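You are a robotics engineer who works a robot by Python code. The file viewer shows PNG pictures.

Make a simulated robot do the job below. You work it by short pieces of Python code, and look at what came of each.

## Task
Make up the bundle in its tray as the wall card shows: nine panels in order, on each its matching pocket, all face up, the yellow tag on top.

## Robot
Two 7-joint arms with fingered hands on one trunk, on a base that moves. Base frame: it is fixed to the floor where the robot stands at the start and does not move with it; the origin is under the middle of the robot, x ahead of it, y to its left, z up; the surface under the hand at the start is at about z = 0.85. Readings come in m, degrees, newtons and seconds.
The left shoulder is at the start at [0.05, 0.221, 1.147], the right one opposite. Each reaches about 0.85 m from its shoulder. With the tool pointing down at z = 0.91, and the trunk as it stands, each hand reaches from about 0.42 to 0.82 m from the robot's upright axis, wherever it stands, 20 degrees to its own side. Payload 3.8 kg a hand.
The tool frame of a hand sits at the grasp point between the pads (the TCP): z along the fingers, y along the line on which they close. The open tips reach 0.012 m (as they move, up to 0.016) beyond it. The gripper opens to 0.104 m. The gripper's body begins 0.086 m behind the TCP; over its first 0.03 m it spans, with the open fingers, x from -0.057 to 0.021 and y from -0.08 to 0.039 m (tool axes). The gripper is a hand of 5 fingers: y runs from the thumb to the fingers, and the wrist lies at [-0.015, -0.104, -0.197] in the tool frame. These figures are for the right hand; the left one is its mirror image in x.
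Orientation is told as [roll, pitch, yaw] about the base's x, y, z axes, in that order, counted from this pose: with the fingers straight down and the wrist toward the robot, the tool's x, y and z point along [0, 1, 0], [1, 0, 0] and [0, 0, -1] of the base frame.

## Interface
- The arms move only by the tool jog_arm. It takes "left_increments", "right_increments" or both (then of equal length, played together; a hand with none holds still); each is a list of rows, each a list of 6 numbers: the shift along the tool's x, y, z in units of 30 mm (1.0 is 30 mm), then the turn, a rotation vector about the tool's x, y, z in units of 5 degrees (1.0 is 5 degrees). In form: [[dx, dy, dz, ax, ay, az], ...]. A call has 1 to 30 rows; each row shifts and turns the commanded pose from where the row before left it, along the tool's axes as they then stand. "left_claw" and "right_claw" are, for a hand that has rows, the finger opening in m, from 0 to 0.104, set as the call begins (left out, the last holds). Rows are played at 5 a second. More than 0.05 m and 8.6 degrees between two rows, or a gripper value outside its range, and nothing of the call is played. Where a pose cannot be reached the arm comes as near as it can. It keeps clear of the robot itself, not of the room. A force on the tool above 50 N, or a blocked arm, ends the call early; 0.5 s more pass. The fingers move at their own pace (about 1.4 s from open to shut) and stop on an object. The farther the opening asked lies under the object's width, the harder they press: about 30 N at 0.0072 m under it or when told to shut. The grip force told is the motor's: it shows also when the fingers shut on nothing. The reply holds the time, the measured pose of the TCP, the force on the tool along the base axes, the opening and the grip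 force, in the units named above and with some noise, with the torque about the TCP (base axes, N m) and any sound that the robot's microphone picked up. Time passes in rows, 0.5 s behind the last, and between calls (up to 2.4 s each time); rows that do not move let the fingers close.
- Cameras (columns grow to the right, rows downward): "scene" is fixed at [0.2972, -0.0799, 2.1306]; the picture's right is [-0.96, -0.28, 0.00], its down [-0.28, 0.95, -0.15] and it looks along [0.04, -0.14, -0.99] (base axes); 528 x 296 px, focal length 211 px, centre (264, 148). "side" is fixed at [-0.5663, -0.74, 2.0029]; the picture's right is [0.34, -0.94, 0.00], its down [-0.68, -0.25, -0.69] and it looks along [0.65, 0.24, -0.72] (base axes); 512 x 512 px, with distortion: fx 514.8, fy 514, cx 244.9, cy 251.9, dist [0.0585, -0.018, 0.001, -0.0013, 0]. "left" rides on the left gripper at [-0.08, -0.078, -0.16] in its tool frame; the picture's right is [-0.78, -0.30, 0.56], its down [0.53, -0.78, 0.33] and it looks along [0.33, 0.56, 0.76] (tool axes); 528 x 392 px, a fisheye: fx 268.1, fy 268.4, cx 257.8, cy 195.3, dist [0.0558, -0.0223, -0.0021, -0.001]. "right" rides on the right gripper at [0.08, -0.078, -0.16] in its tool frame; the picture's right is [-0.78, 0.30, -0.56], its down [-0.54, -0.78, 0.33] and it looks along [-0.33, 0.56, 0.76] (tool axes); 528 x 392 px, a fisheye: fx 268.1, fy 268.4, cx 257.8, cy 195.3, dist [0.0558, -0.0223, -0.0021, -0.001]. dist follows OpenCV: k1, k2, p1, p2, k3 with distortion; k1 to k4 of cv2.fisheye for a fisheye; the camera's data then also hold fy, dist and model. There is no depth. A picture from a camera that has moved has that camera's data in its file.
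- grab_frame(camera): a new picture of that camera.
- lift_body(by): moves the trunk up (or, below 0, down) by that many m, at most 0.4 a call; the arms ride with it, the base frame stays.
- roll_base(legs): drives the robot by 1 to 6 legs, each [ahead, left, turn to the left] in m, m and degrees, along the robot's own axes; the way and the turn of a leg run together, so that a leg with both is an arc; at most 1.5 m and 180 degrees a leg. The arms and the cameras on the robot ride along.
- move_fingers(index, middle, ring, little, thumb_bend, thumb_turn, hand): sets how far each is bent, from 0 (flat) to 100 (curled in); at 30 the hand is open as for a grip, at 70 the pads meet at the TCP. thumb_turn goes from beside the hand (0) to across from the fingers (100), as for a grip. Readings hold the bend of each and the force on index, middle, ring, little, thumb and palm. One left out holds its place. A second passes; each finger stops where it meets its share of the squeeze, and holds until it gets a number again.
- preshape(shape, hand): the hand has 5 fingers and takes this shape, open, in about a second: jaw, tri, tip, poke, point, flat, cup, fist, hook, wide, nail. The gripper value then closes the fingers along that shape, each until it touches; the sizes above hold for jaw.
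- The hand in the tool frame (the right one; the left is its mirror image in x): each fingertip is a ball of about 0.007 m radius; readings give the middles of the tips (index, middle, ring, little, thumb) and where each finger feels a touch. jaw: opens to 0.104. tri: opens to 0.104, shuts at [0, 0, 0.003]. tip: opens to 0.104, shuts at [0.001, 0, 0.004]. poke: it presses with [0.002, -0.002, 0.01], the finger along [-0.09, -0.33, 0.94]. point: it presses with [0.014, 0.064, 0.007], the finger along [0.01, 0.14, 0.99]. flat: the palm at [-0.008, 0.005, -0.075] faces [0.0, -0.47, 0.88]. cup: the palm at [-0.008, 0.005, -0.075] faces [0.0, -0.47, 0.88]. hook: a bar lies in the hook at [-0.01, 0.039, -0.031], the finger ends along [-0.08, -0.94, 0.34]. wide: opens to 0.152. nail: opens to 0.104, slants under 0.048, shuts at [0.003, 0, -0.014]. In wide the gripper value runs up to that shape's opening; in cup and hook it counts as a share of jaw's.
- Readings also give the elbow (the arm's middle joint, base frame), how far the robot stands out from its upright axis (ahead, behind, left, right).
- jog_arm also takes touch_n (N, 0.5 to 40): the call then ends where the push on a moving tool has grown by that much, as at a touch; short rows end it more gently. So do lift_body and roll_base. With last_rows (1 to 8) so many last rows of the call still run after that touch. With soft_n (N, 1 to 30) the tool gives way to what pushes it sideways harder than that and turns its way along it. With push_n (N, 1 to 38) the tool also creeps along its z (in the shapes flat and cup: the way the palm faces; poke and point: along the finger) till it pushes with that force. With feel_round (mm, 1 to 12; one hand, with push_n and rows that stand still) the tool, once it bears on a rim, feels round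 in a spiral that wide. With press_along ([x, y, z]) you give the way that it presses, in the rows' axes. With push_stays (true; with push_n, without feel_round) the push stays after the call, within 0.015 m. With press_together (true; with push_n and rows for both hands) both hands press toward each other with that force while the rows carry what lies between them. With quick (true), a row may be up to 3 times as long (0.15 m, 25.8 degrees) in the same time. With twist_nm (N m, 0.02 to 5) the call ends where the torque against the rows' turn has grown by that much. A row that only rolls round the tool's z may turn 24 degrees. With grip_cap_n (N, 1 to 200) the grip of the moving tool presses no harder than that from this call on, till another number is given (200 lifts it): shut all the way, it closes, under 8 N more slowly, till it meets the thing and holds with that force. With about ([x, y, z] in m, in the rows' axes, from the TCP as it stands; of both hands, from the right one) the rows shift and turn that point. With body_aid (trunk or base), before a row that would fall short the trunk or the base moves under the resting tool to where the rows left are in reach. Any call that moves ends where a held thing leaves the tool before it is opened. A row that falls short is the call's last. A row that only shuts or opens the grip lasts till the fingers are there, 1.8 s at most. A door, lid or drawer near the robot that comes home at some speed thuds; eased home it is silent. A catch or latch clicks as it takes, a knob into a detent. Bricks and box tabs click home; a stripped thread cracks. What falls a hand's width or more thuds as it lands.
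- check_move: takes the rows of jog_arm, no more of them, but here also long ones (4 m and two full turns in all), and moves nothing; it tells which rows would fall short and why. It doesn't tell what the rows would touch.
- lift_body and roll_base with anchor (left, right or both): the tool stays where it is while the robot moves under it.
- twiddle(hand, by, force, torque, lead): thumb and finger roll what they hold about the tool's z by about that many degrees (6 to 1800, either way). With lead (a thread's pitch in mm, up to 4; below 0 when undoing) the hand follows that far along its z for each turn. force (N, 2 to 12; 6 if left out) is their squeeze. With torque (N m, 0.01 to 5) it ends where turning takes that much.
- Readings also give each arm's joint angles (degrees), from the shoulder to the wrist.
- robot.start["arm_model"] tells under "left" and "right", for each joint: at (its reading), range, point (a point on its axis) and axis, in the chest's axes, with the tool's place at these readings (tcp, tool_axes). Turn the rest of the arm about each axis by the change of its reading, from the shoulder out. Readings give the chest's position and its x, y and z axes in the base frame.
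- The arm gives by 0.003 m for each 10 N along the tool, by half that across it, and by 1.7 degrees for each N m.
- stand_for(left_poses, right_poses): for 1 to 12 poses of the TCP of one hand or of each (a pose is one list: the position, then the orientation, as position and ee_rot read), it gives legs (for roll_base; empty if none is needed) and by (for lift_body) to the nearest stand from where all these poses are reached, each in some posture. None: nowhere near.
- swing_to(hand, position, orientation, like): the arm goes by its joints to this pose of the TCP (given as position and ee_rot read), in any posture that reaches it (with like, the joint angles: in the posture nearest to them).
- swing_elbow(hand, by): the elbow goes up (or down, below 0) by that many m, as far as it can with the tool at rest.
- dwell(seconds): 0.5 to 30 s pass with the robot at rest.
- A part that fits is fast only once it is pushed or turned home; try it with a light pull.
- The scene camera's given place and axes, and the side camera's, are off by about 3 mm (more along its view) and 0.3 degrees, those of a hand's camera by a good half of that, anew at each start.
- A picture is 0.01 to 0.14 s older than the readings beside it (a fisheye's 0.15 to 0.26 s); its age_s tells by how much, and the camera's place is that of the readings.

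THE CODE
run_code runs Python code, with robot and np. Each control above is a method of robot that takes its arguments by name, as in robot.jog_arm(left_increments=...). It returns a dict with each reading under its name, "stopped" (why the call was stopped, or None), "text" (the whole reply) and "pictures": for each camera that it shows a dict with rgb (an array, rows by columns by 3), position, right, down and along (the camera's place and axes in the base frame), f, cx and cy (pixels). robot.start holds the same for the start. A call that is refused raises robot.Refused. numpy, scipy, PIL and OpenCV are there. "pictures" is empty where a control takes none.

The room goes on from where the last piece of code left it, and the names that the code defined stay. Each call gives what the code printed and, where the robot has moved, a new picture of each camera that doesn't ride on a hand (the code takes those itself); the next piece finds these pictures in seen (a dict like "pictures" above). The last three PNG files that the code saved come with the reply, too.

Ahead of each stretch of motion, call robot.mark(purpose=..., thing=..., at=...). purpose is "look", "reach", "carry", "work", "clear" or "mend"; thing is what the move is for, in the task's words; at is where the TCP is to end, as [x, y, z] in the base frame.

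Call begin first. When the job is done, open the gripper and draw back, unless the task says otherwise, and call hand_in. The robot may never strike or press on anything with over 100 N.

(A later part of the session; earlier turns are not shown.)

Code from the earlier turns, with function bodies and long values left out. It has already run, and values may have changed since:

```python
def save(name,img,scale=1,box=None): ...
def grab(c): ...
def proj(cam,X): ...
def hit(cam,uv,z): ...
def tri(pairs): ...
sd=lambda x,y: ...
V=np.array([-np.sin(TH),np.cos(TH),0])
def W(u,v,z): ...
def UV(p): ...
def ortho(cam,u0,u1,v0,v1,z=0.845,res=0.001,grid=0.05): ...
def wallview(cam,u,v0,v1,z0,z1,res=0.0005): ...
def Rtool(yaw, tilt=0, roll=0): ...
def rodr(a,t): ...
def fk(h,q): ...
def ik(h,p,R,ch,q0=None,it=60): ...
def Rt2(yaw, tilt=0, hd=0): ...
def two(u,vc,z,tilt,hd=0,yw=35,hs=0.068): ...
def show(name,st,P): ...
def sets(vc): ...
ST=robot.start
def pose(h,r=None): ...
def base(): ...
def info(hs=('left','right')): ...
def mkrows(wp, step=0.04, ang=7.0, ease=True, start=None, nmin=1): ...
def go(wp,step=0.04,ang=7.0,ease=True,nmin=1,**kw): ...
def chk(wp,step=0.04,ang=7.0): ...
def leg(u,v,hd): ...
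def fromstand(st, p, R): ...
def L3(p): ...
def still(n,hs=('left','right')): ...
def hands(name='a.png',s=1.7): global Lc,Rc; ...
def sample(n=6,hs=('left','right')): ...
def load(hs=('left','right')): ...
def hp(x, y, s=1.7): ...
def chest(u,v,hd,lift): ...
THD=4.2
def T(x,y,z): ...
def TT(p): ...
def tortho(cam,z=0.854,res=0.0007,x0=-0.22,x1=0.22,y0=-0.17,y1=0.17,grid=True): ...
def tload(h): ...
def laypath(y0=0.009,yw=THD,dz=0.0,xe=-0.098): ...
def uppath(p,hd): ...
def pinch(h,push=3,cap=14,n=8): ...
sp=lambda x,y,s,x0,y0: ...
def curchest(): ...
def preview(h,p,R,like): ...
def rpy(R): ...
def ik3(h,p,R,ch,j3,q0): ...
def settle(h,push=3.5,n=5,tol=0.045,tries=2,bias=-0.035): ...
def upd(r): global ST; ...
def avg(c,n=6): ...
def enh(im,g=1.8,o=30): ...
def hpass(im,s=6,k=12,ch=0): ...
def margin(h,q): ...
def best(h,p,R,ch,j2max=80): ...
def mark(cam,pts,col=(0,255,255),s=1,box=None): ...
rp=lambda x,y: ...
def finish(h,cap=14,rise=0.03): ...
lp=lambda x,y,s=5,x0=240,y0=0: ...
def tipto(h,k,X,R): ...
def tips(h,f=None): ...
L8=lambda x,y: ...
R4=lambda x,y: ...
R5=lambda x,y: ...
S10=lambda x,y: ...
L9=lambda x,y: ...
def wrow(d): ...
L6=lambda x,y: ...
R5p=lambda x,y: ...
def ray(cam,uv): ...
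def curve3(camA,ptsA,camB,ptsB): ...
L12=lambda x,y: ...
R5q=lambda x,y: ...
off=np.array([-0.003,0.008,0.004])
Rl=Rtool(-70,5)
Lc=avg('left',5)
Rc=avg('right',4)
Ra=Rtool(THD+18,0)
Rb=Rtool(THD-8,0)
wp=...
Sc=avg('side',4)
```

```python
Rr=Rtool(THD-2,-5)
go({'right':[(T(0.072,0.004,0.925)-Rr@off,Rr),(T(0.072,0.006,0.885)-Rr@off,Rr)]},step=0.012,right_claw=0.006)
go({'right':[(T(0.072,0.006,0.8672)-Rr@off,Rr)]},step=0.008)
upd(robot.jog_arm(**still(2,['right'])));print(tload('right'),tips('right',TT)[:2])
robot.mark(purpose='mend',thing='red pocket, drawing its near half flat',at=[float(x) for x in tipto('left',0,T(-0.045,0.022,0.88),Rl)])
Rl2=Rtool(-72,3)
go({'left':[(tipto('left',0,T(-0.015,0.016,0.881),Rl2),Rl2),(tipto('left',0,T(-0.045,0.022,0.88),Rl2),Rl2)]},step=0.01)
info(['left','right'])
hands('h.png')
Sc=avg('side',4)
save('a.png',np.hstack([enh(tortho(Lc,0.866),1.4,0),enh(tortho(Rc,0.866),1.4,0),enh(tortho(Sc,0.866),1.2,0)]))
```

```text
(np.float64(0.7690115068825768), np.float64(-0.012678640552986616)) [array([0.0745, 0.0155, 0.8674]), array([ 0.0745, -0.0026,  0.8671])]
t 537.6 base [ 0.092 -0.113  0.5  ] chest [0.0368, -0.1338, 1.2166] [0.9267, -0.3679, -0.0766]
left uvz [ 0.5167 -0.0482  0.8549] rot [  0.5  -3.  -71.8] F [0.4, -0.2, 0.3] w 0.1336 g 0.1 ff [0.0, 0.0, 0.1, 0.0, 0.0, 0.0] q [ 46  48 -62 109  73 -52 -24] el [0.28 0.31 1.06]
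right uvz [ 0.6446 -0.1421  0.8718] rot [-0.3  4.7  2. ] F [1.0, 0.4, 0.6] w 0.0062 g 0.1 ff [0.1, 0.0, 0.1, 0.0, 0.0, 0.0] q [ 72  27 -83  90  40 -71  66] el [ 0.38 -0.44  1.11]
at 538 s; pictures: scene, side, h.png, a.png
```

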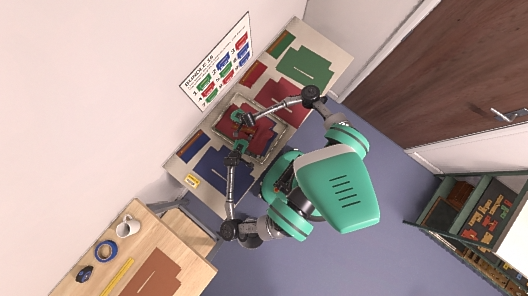

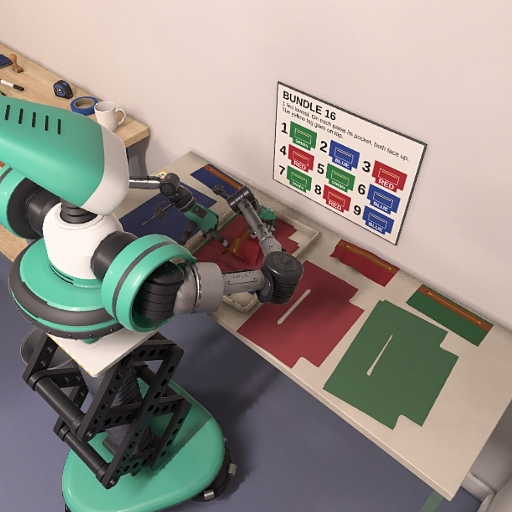

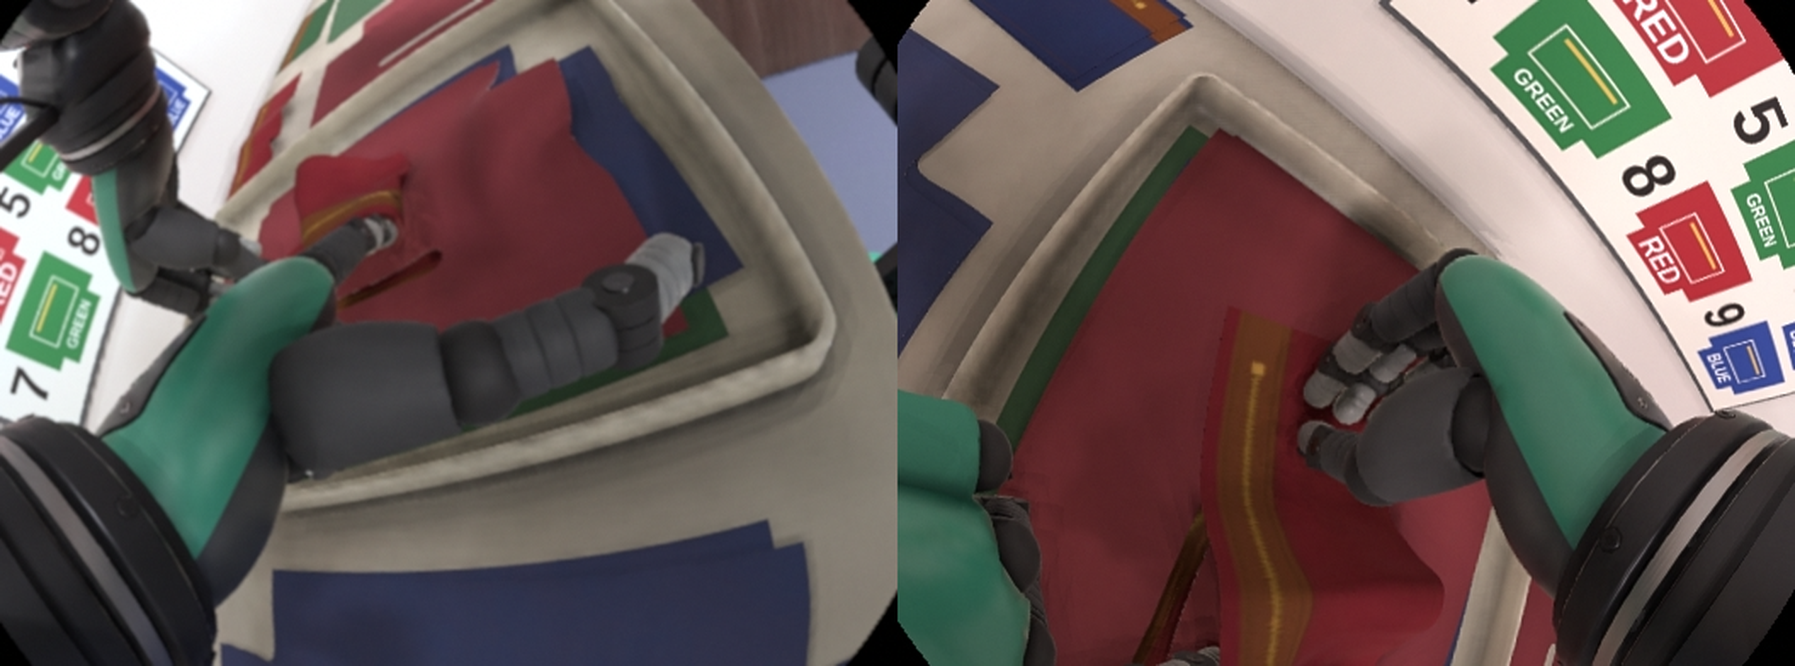

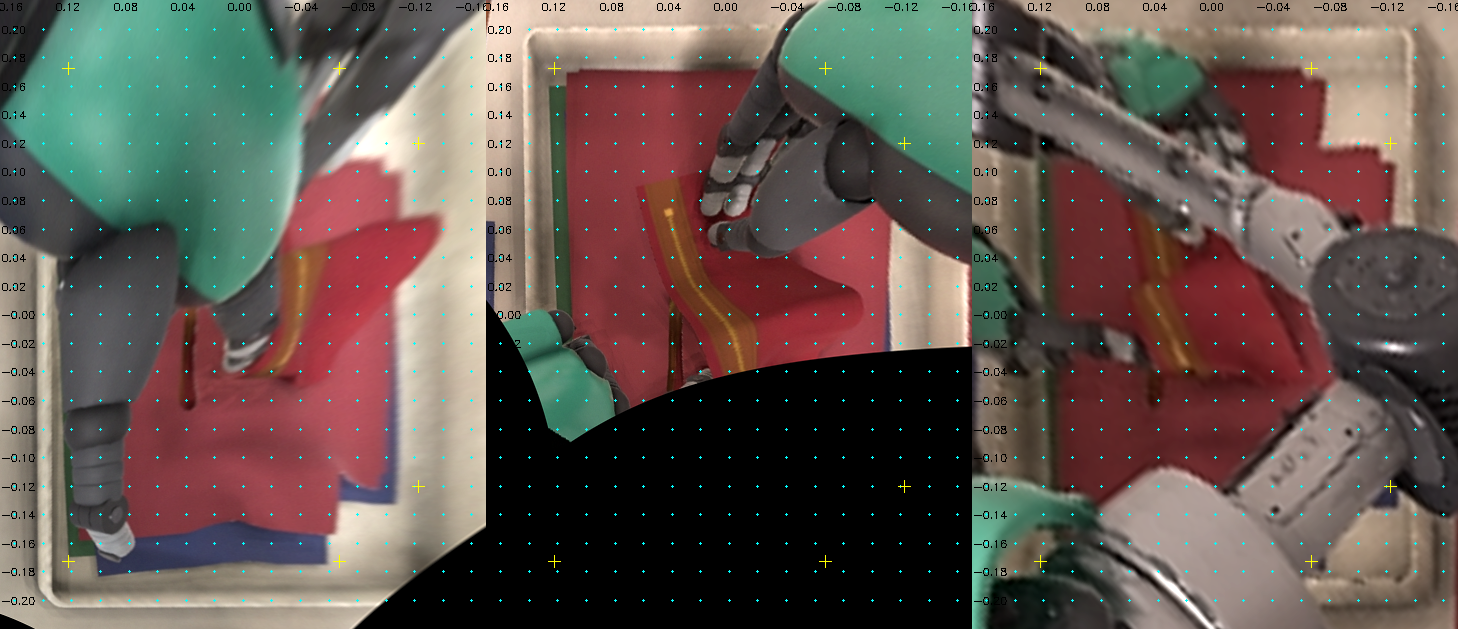

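```python
go({'left':[(tipto('left',0,T(-0.036,0.008,0.879),Rl2),Rl2),(tipto('left',0,T(-0.036,-0.012,0.878),Rl2),Rl2),(tipto('left',0,T(-0.07,-0.016,0.877),Rl2),Rl2)]},step=0.01)
info(['left','right'])
hands('h.png')
Sc=avg('side',4)
save('a.png',np.hstack([enh(tortho(Lc,0.866),1.4,0),enh(tortho(Rc,0.866),1.4,0),enh(tortho(Sc,0.866),1.2,0)]))
im=(255*(Lc['rgb']/255.)**0.6).clip(0,255).astype(np.uint8)
save('l.png',im,7,(140,50,290,200))
```

```text
t 539.9 base [ 0.092 -0.113  0.5  ] chest [0.0369, -0.1339, 1.2162] [0.9267, -0.3679, -0.077]
left uvz [ 0.4927 -0.0874  0.8503] rot [ -0.1  -3.2 -72. ] F [0.1, 0.5, 0.4] w 0.1336 g 0.0 ff [0.0, 0.0, 0.0, 0.0, 0.0, 0.0] q [ 47  44 -65 112  66 -52 -16] el [0.28 0.3  1.05]
right uvz [ 0.6445 -0.1422  0.8717] rot [-0.3  4.7  2. ] F [0.8, 0.8, 1.8] w 0.0077 g 0.0 ff [0.0, 0.1, 0.0, 0.0, 0.0, 0.0] q [ 72  27 -83  90  40 -71  66] el [ 0.38 -0.44  1.11]
at 540 s; pictures: scene, side, h.png, a.png, l.png
```

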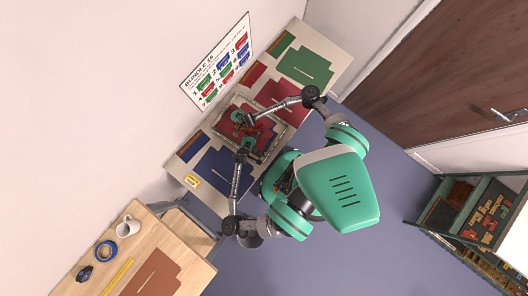

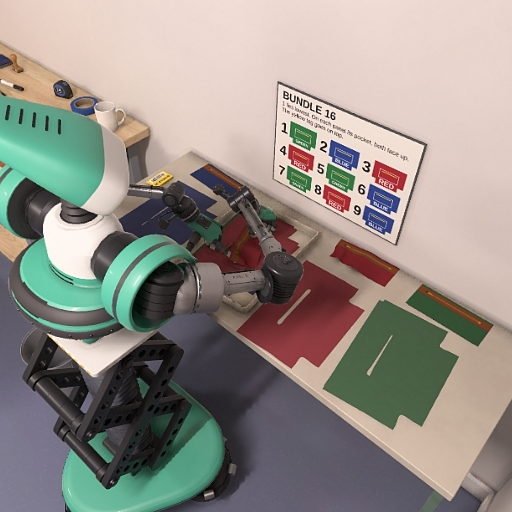

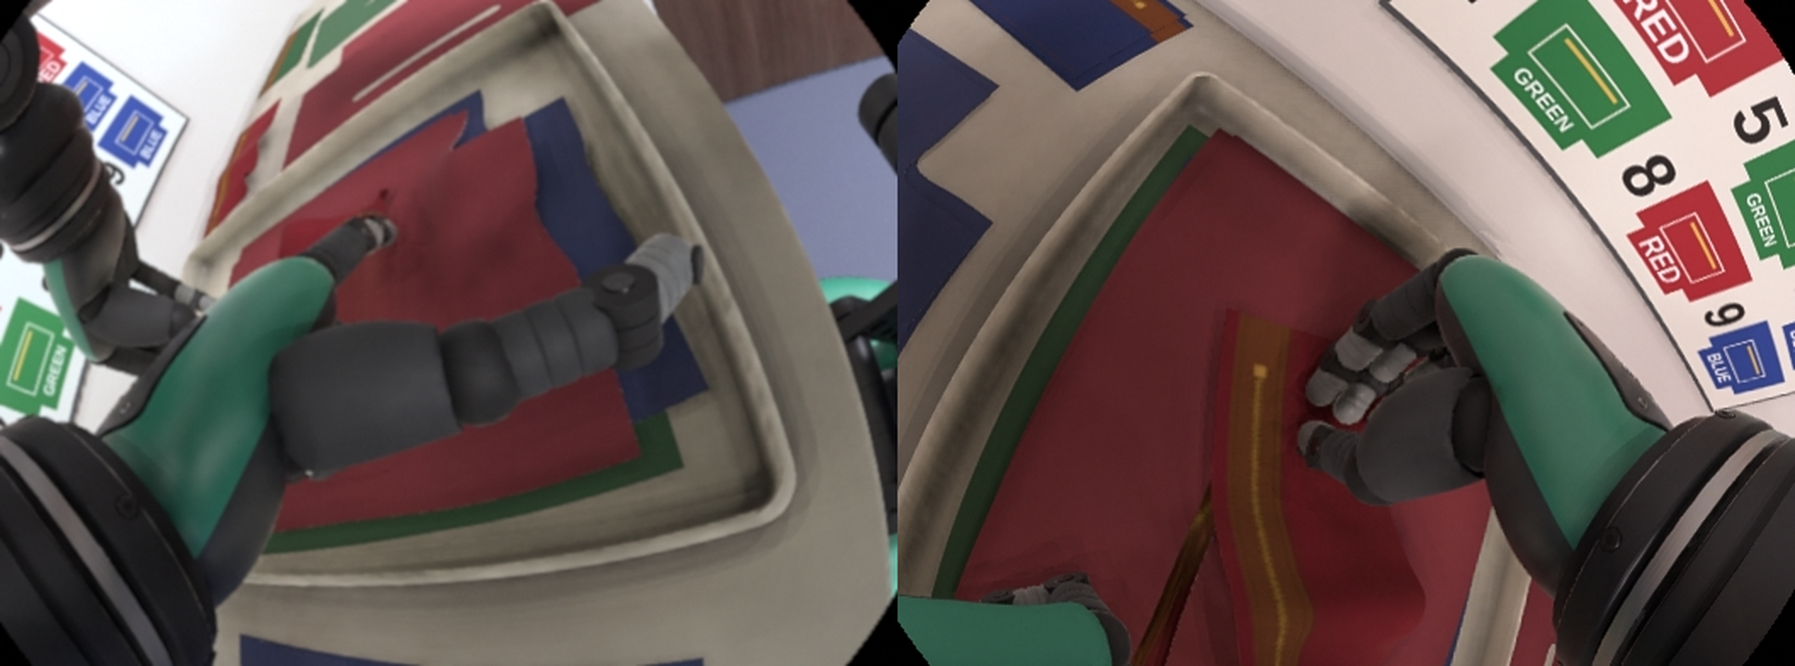

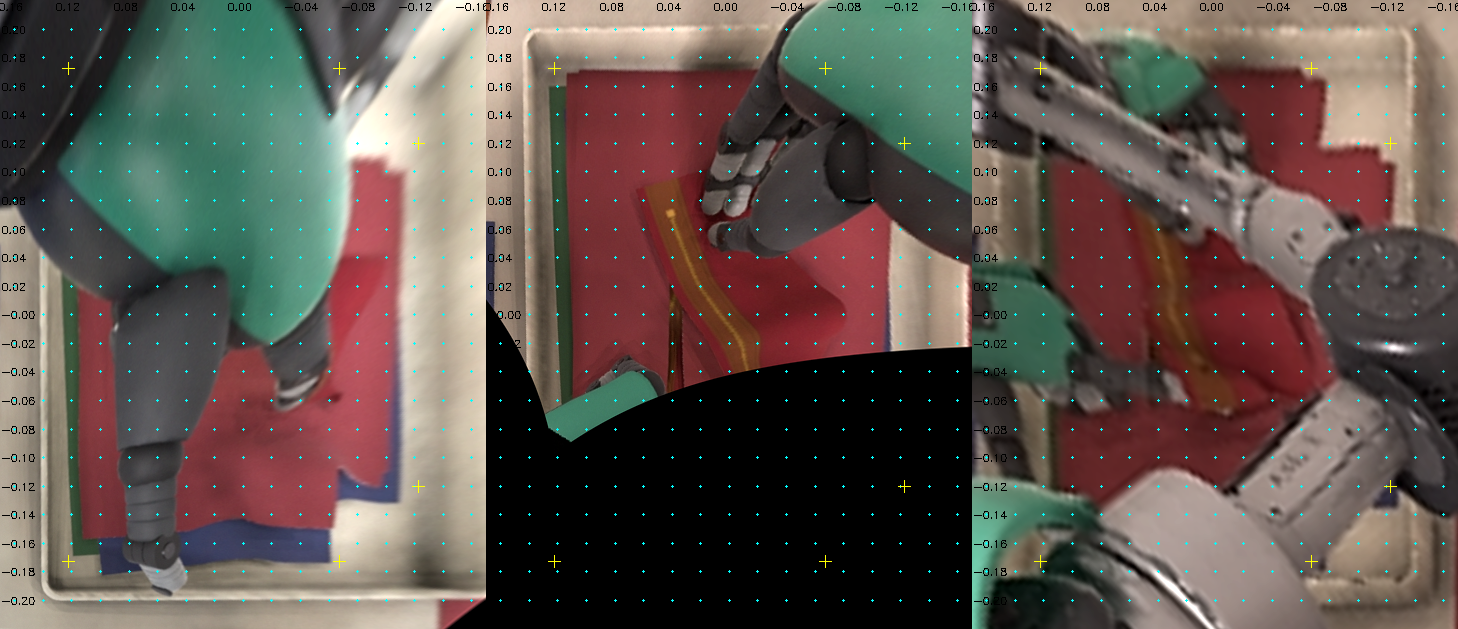

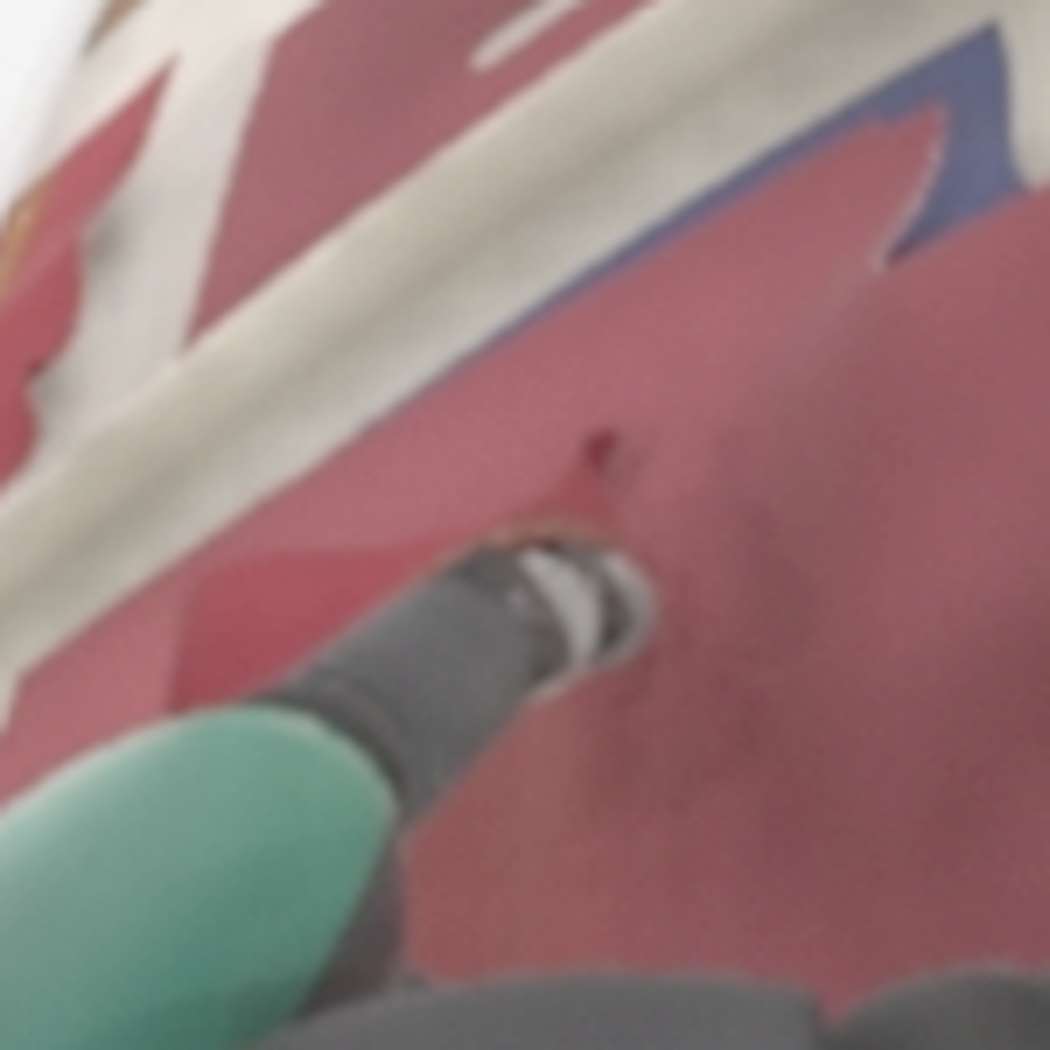

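```python
go({'left':[(tipto('left',0,T(-0.095,-0.016,0.879),Rl2),Rl2),(tipto('left',0,T(-0.118,-0.008,0.888),Rl2),Rl2),(tipto('left',0,T(-0.105,0.01,0.915),Rl2),Rl2)]},step=0.012)
info(['left','right'])
hands('h.png')
Sc=avg('side',4)
save('a.png',np.hstack([enh(tortho(Lc,0.866),1.4,0),enh(tortho(Rc,0.866),1.4,0),enh(tortho(Sc,0.866),1.2,0)]))
im=(255*(Lc['rgb']/255.)**0.6).clip(0,255).astype(np.uint8)
save('l.png',im,7,(120,50,290,200))
```

```text
t 542.0 base [ 0.092 -0.113  0.5  ] chest [0.037, -0.1339, 1.2163] [0.9267, -0.3679, -0.0771]
left uvz [ 0.4577 -0.0641  0.89  ] rot [ -0.2  -2.7 -72. ] F [-0.6, 0.2, -1.1] w 0.1336 g 0.2 ff [0.1, 0.0, 0.1, 0.1, 0.0, 0.1] q [ 46  52 -62 123  68 -55 -12] el [0.26 0.33 1.07]
right uvz [ 0.6446 -0.1421  0.8717] rot [-0.3  4.7  2. ] F [0.1, -0.2, 0.8] w 0.0067 g 0.0 ff [0.1, 0.1, 0.1, 0.0, 0.0, 0.1] q [ 72  27 -83  90  40 -71  66] el [ 0.38 -0.44  1.11]
at 542 s; pictures: scene, side, h.png, a.png, l.png
```

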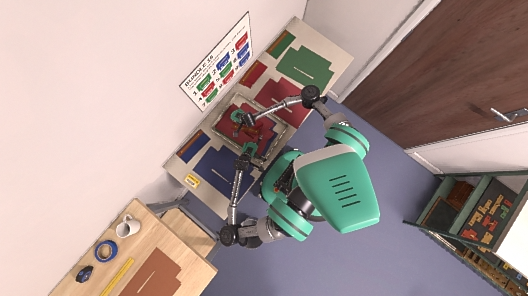

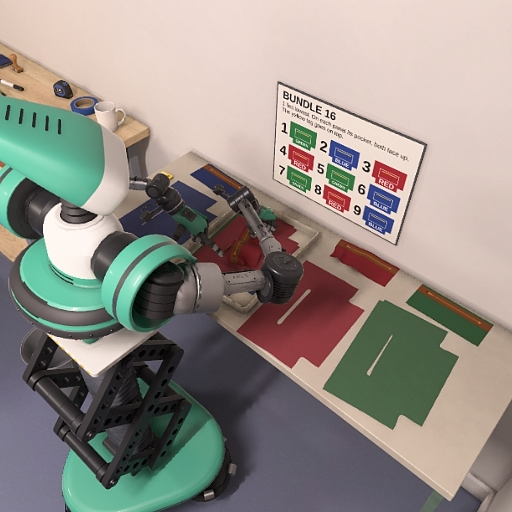

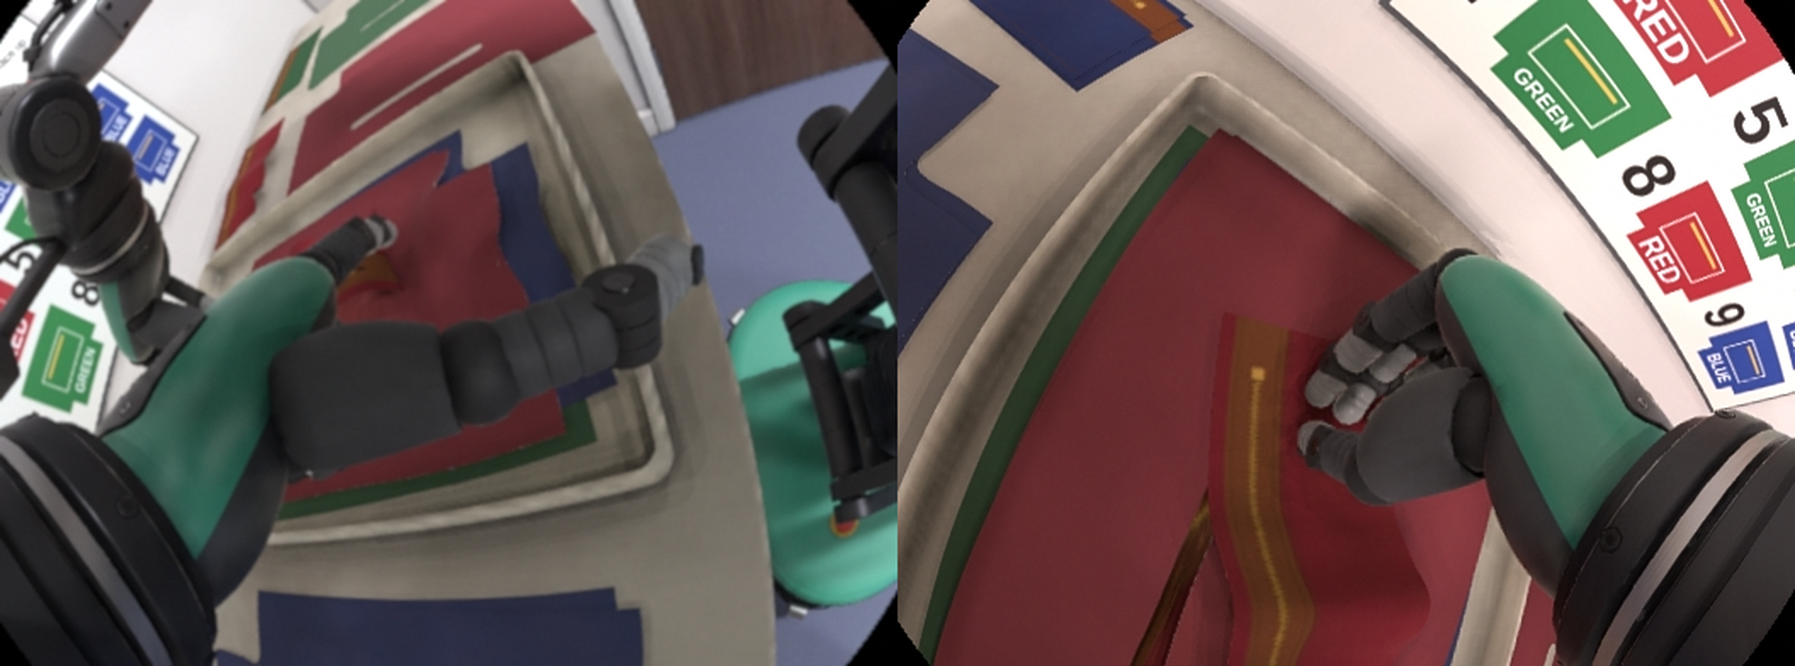

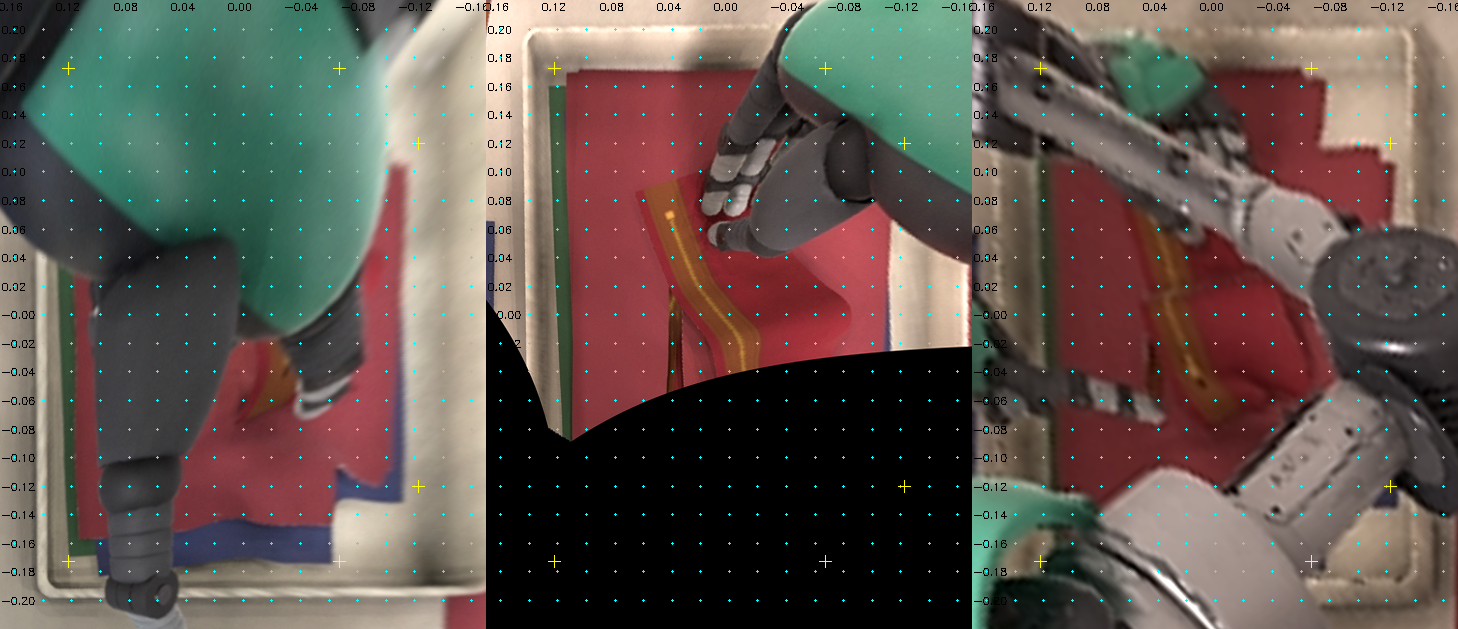

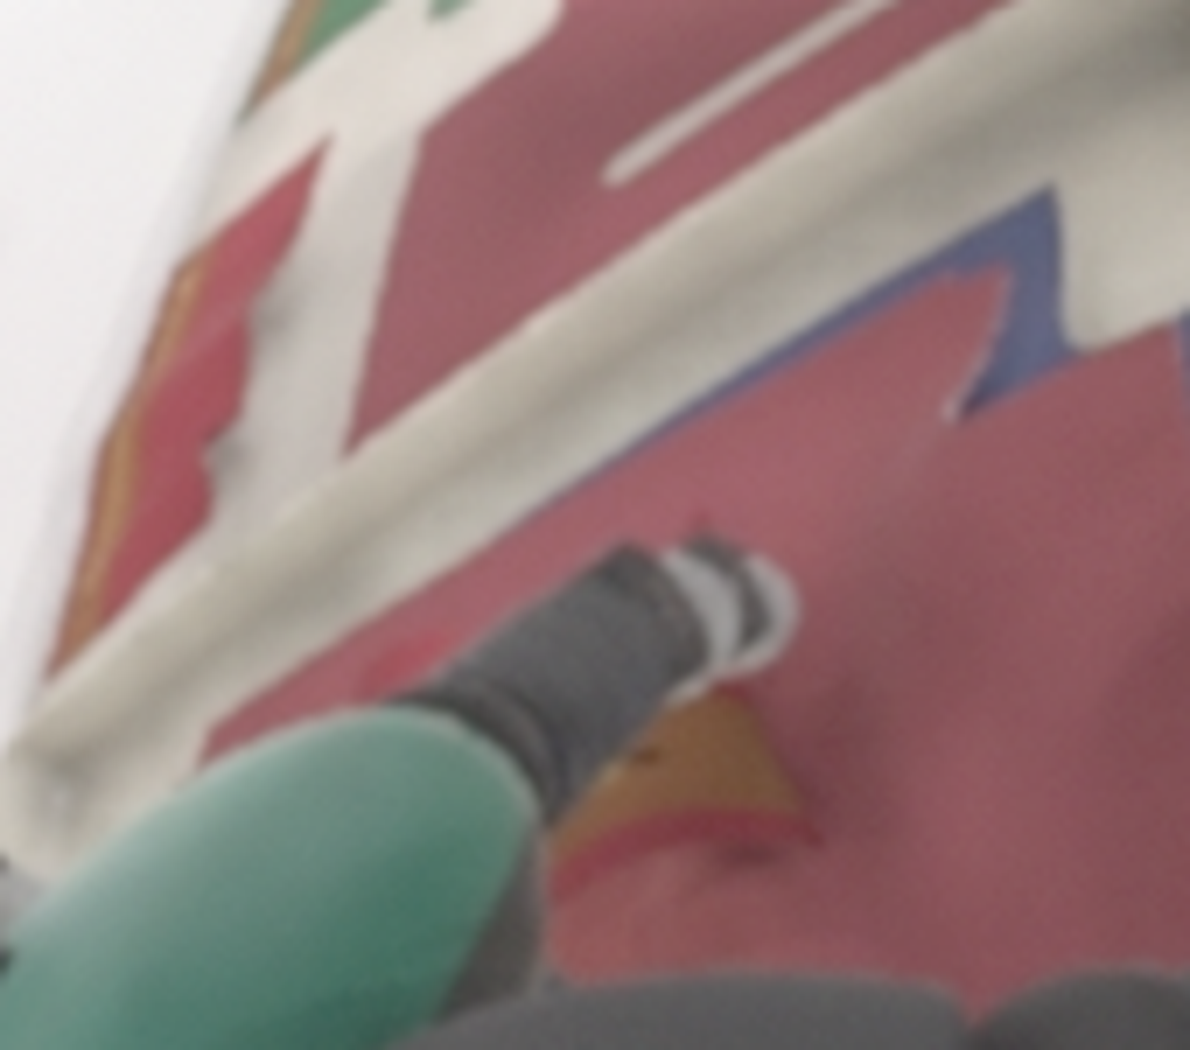

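```python
robot.mark(purpose='mend',thing='red pocket, squaring and flattening it',at=[float(x) for x in T(-0.012,-0.022,0.88)])
Ra=Rtool(THD+17,0)
go({'left':[(pose('left')[0]+np.array([0,0,0.03])+0.03*V,Rl2)],'right':[(T(0.068,0.004,0.9),Rtool(THD+1,-3))]},step=0.02)
wp={'left':[(W(0.52,0.06,0.97),Rtool(-62,6)),(W(0.57,0.13,0.99),Rtool(-54,8))],'right':[(T(0.03,-0.008,0.922),Rtool(THD+10,-1)),(T(-0.01,-0.02,0.915),Ra)]}
go(wp,step=0.03,left_claw=0.016,right_claw=0.06)
info(['left','right'])
hands('h.png')
Sc=avg('side',4)
save('a.png',np.hstack([enh(tortho(Lc,0.866),1.4,0),enh(tortho(Rc,0.866),1.4,0),enh(tortho(Sc,0.866),1.2,0)]))
```

```text
t 545.5 base [ 0.092 -0.113  0.5  ] chest [0.0369, -0.1339, 1.2167] [0.9267, -0.3679, -0.0767]
left uvz [0.5716 0.1293 0.9894] rot [ -0.   -7.9 -54.4] F [0.0, 0.7, 0.0] w 0.0163 g 0.1 ff [0.0, 0.0, 0.1, 0.0, 0.0, 0.1] q [ 50  73 -47 109 100 -54 -30] el [0.21 0.38 1.15]
right uvz [ 0.5718 -0.1787  0.9157] rot [ 0.2 -0.2 21.1] F [0.1, -0.3, -0.3] w 0.0595 g 0.1 ff [0.1, 0.0, 0.0, 0.1, 0.0, 0.1] q [ 71  47 -82 116  43 -64  54] el [ 0.33 -0.53  1.13]
at 545 s; pictures: scene, side, h.png, a.png
```

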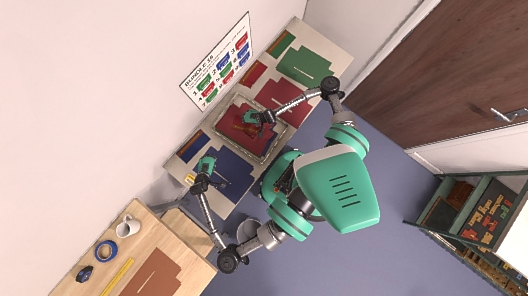

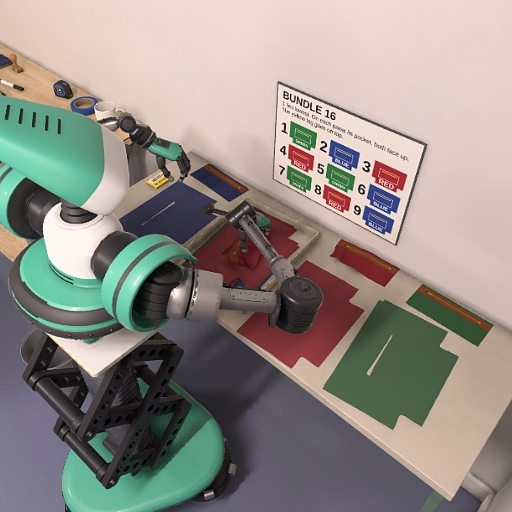

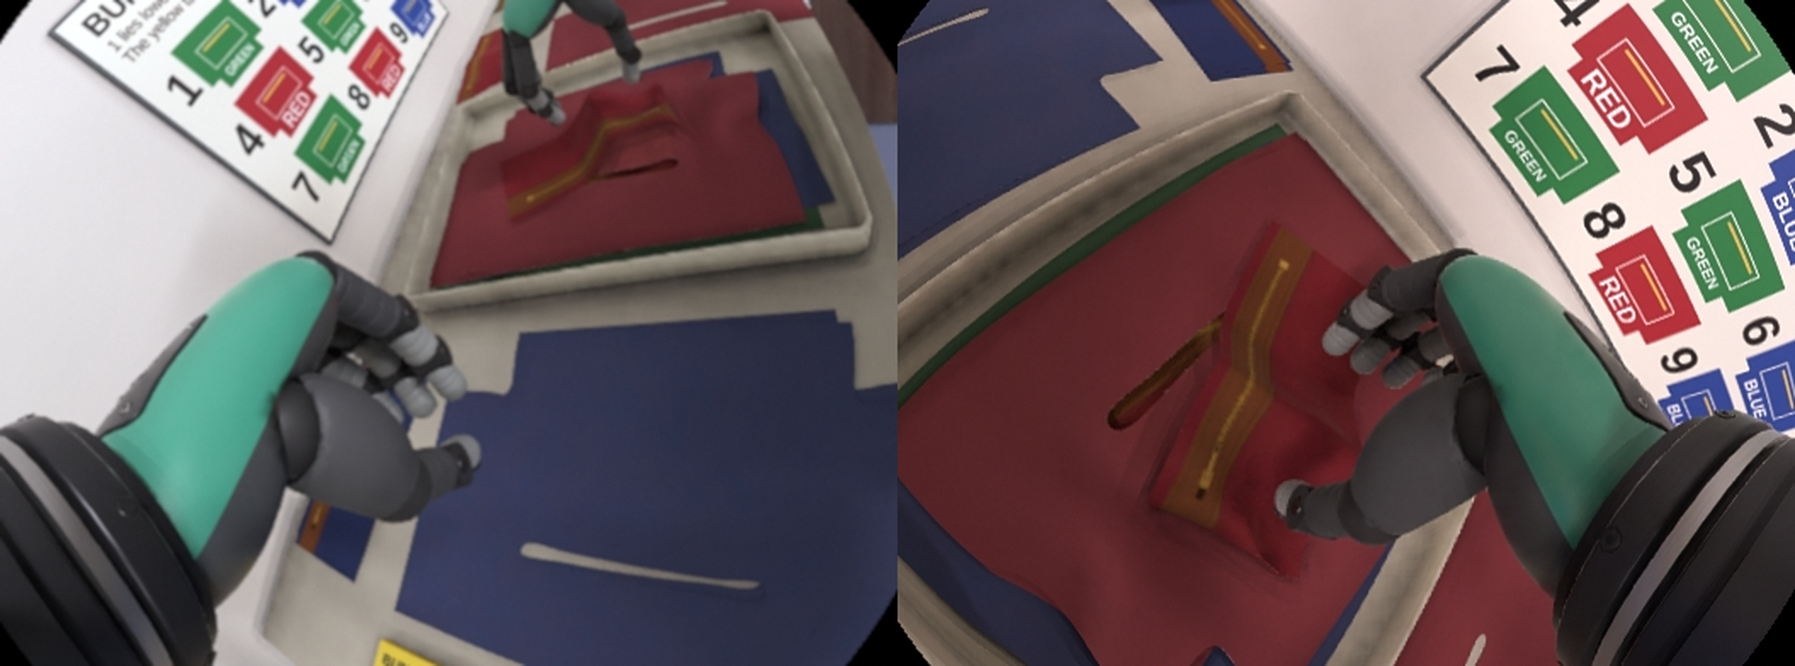

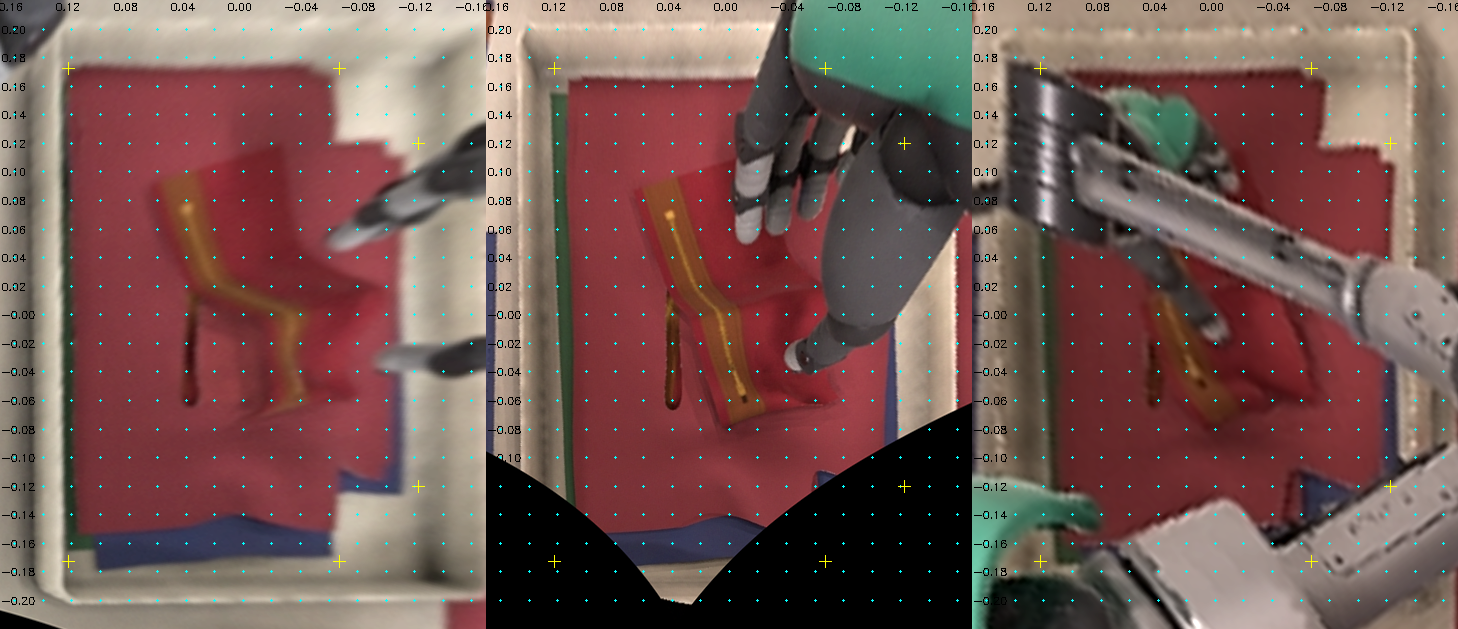

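```python
go({'right':[(T(0.0,-0.016,0.879),Ra)]},step=0.012,right_claw=0.045)
upd(robot.jog_arm(**still(1,['right']),right_claw=0.003,grip_cap_n=3))
print(ST['right_gripper_width'],ST['right_grasp_force'])
Rb=Rtool(THD-3,0)
go({'right':[(T(0.003,-0.003,0.884),Rtool(THD+7,0)),(T(0.006,0.011,0.881),Rb)]},step=0.008,ang=4)
info(['right'])
hands('h.png')
Sc=avg('side',4)
save('a.png',np.hstack([enh(tortho(Lc,0.866),1.4,0),enh(tortho(Rc,0.866),1.4,0),enh(tortho(Sc,0.866),1.2,0)]))
```

```text
0.0314 0.0
t 549.6 base [ 0.092 -0.113  0.5  ] chest [0.0369, -0.134, 1.2166] [0.9267, -0.3679, -0.0767]
right uvz [ 0.5865 -0.1462  0.8829] rot [-0.3  0.2  1.3] F [-1.2, 0.2, 0.2] w 0.0053 g 3.1 ff [0.1, 0.0, 0.0, 0.0, 0.0, 0.0] q [ 68  34 -83 107  31 -78  76] el [ 0.36 -0.47  1.1 ]
at 550 s; pictures: scene, side, h.png, a.png
```

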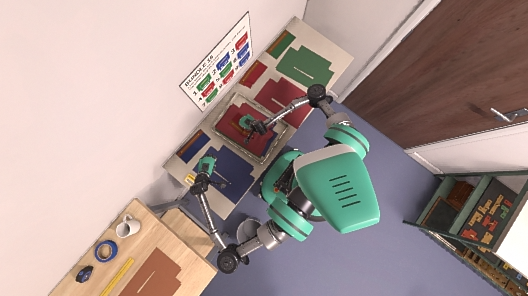

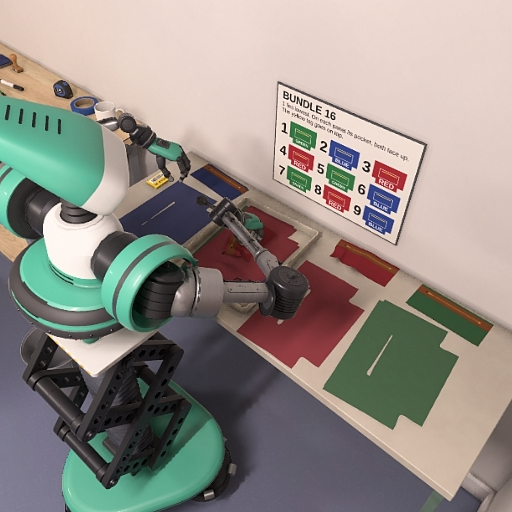

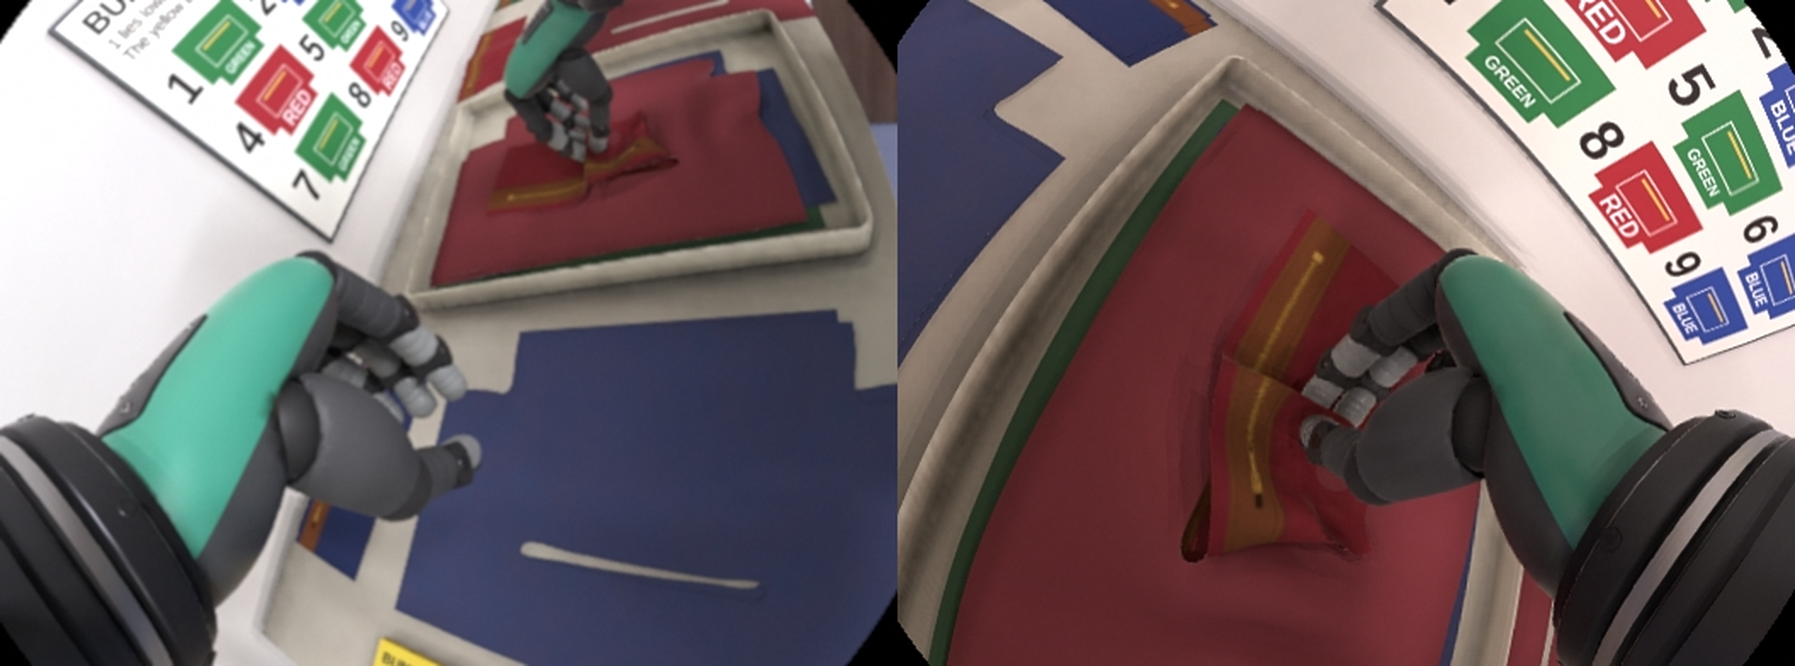

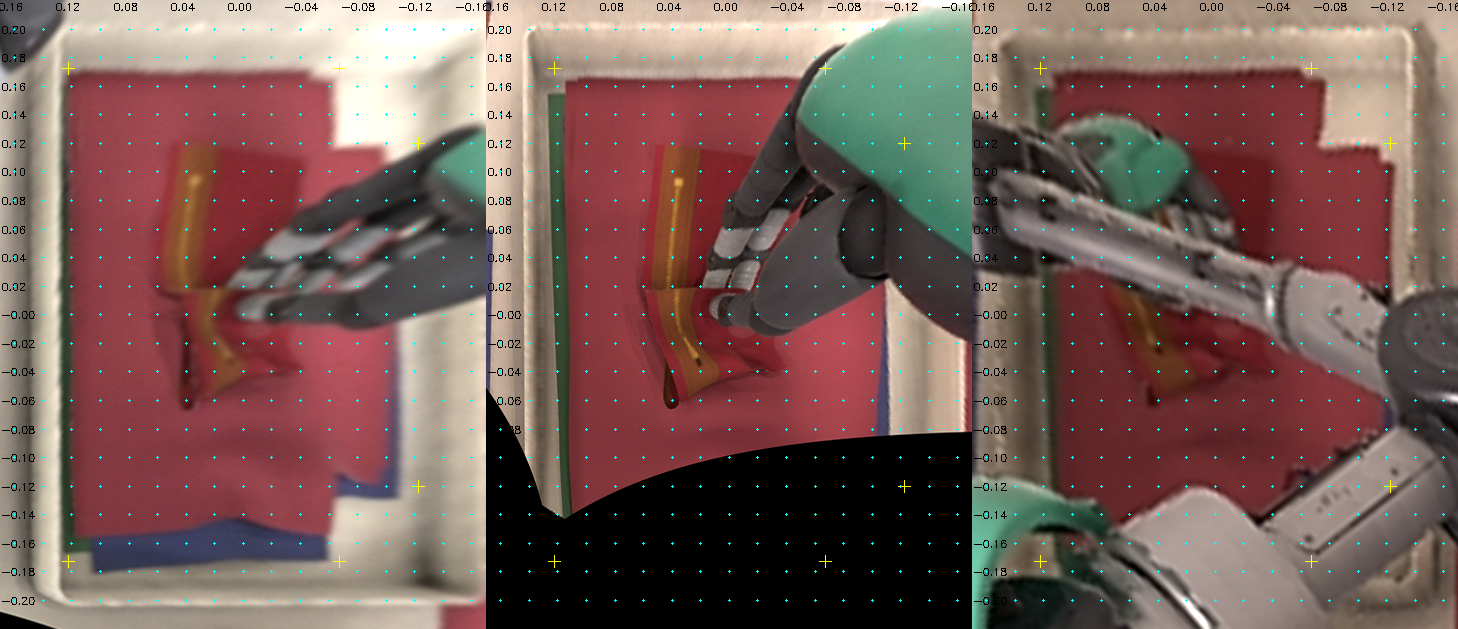

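```python
Rb=Rtool(THD-2,0.5)
go({'right':[(T(0.005,0.011,0.8705),Rb)]},step=0.006,ease=False)
upd(robot.jog_arm(**still(2,['right'])));print(tload('right'),tips('right',TT))
F,tx=tload('right')
if F<1.2:
    go({'right':[(T(0.005,0.011,0.8692),Rb)]},step=0.006,ease=False)
    upd(robot.jog_arm(**still(2,['right'])));print(tload('right'),tips('right',TT))
z=pose('right')[0][2]
go({'right':[(T(-0.010,0.011,z+0.0003),Rb)]},step=0.005,ease=False,right_claw=0.04,grip_cap_n=200)
print(tload('right'),tips('right',TT))
hands('h.png')
Sc=avg('side',4)
save('a.png',np.hstack([enh(tortho(Lc,0.866),1.4,0),enh(tortho(Rc,0.866),1.4,0),enh(tortho(Sc,0.866),1.2,0)]))
```

```text
(np.float64(2.4957794124444477), np.float64(-0.022192086849300883)) [array([0.012 , 0.0171, 0.8654]), array([ 1.20e-02, -1.00e-04,  8.67e-01]), array([ 0.007 , -0.0153,  0.87  ]), array([ 0.008 , -0.0311,  0.8824]), array([-0.0021,  0.0112,  0.8679])]
(np.float64(-0.4010002719772515), np.float64(-0.022169858417585477)) [array([0.0094, 0.0166, 0.8691]), array([0.014 , 0.    , 0.8682]), array([ 0.0131, -0.0168,  0.8707]), array([ 0.0151, -0.032 ,  0.8828]), array([-0.016 ,  0.0134,  0.8728])]
at 553 s; pictures: scene, side, h.png, a.png
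```

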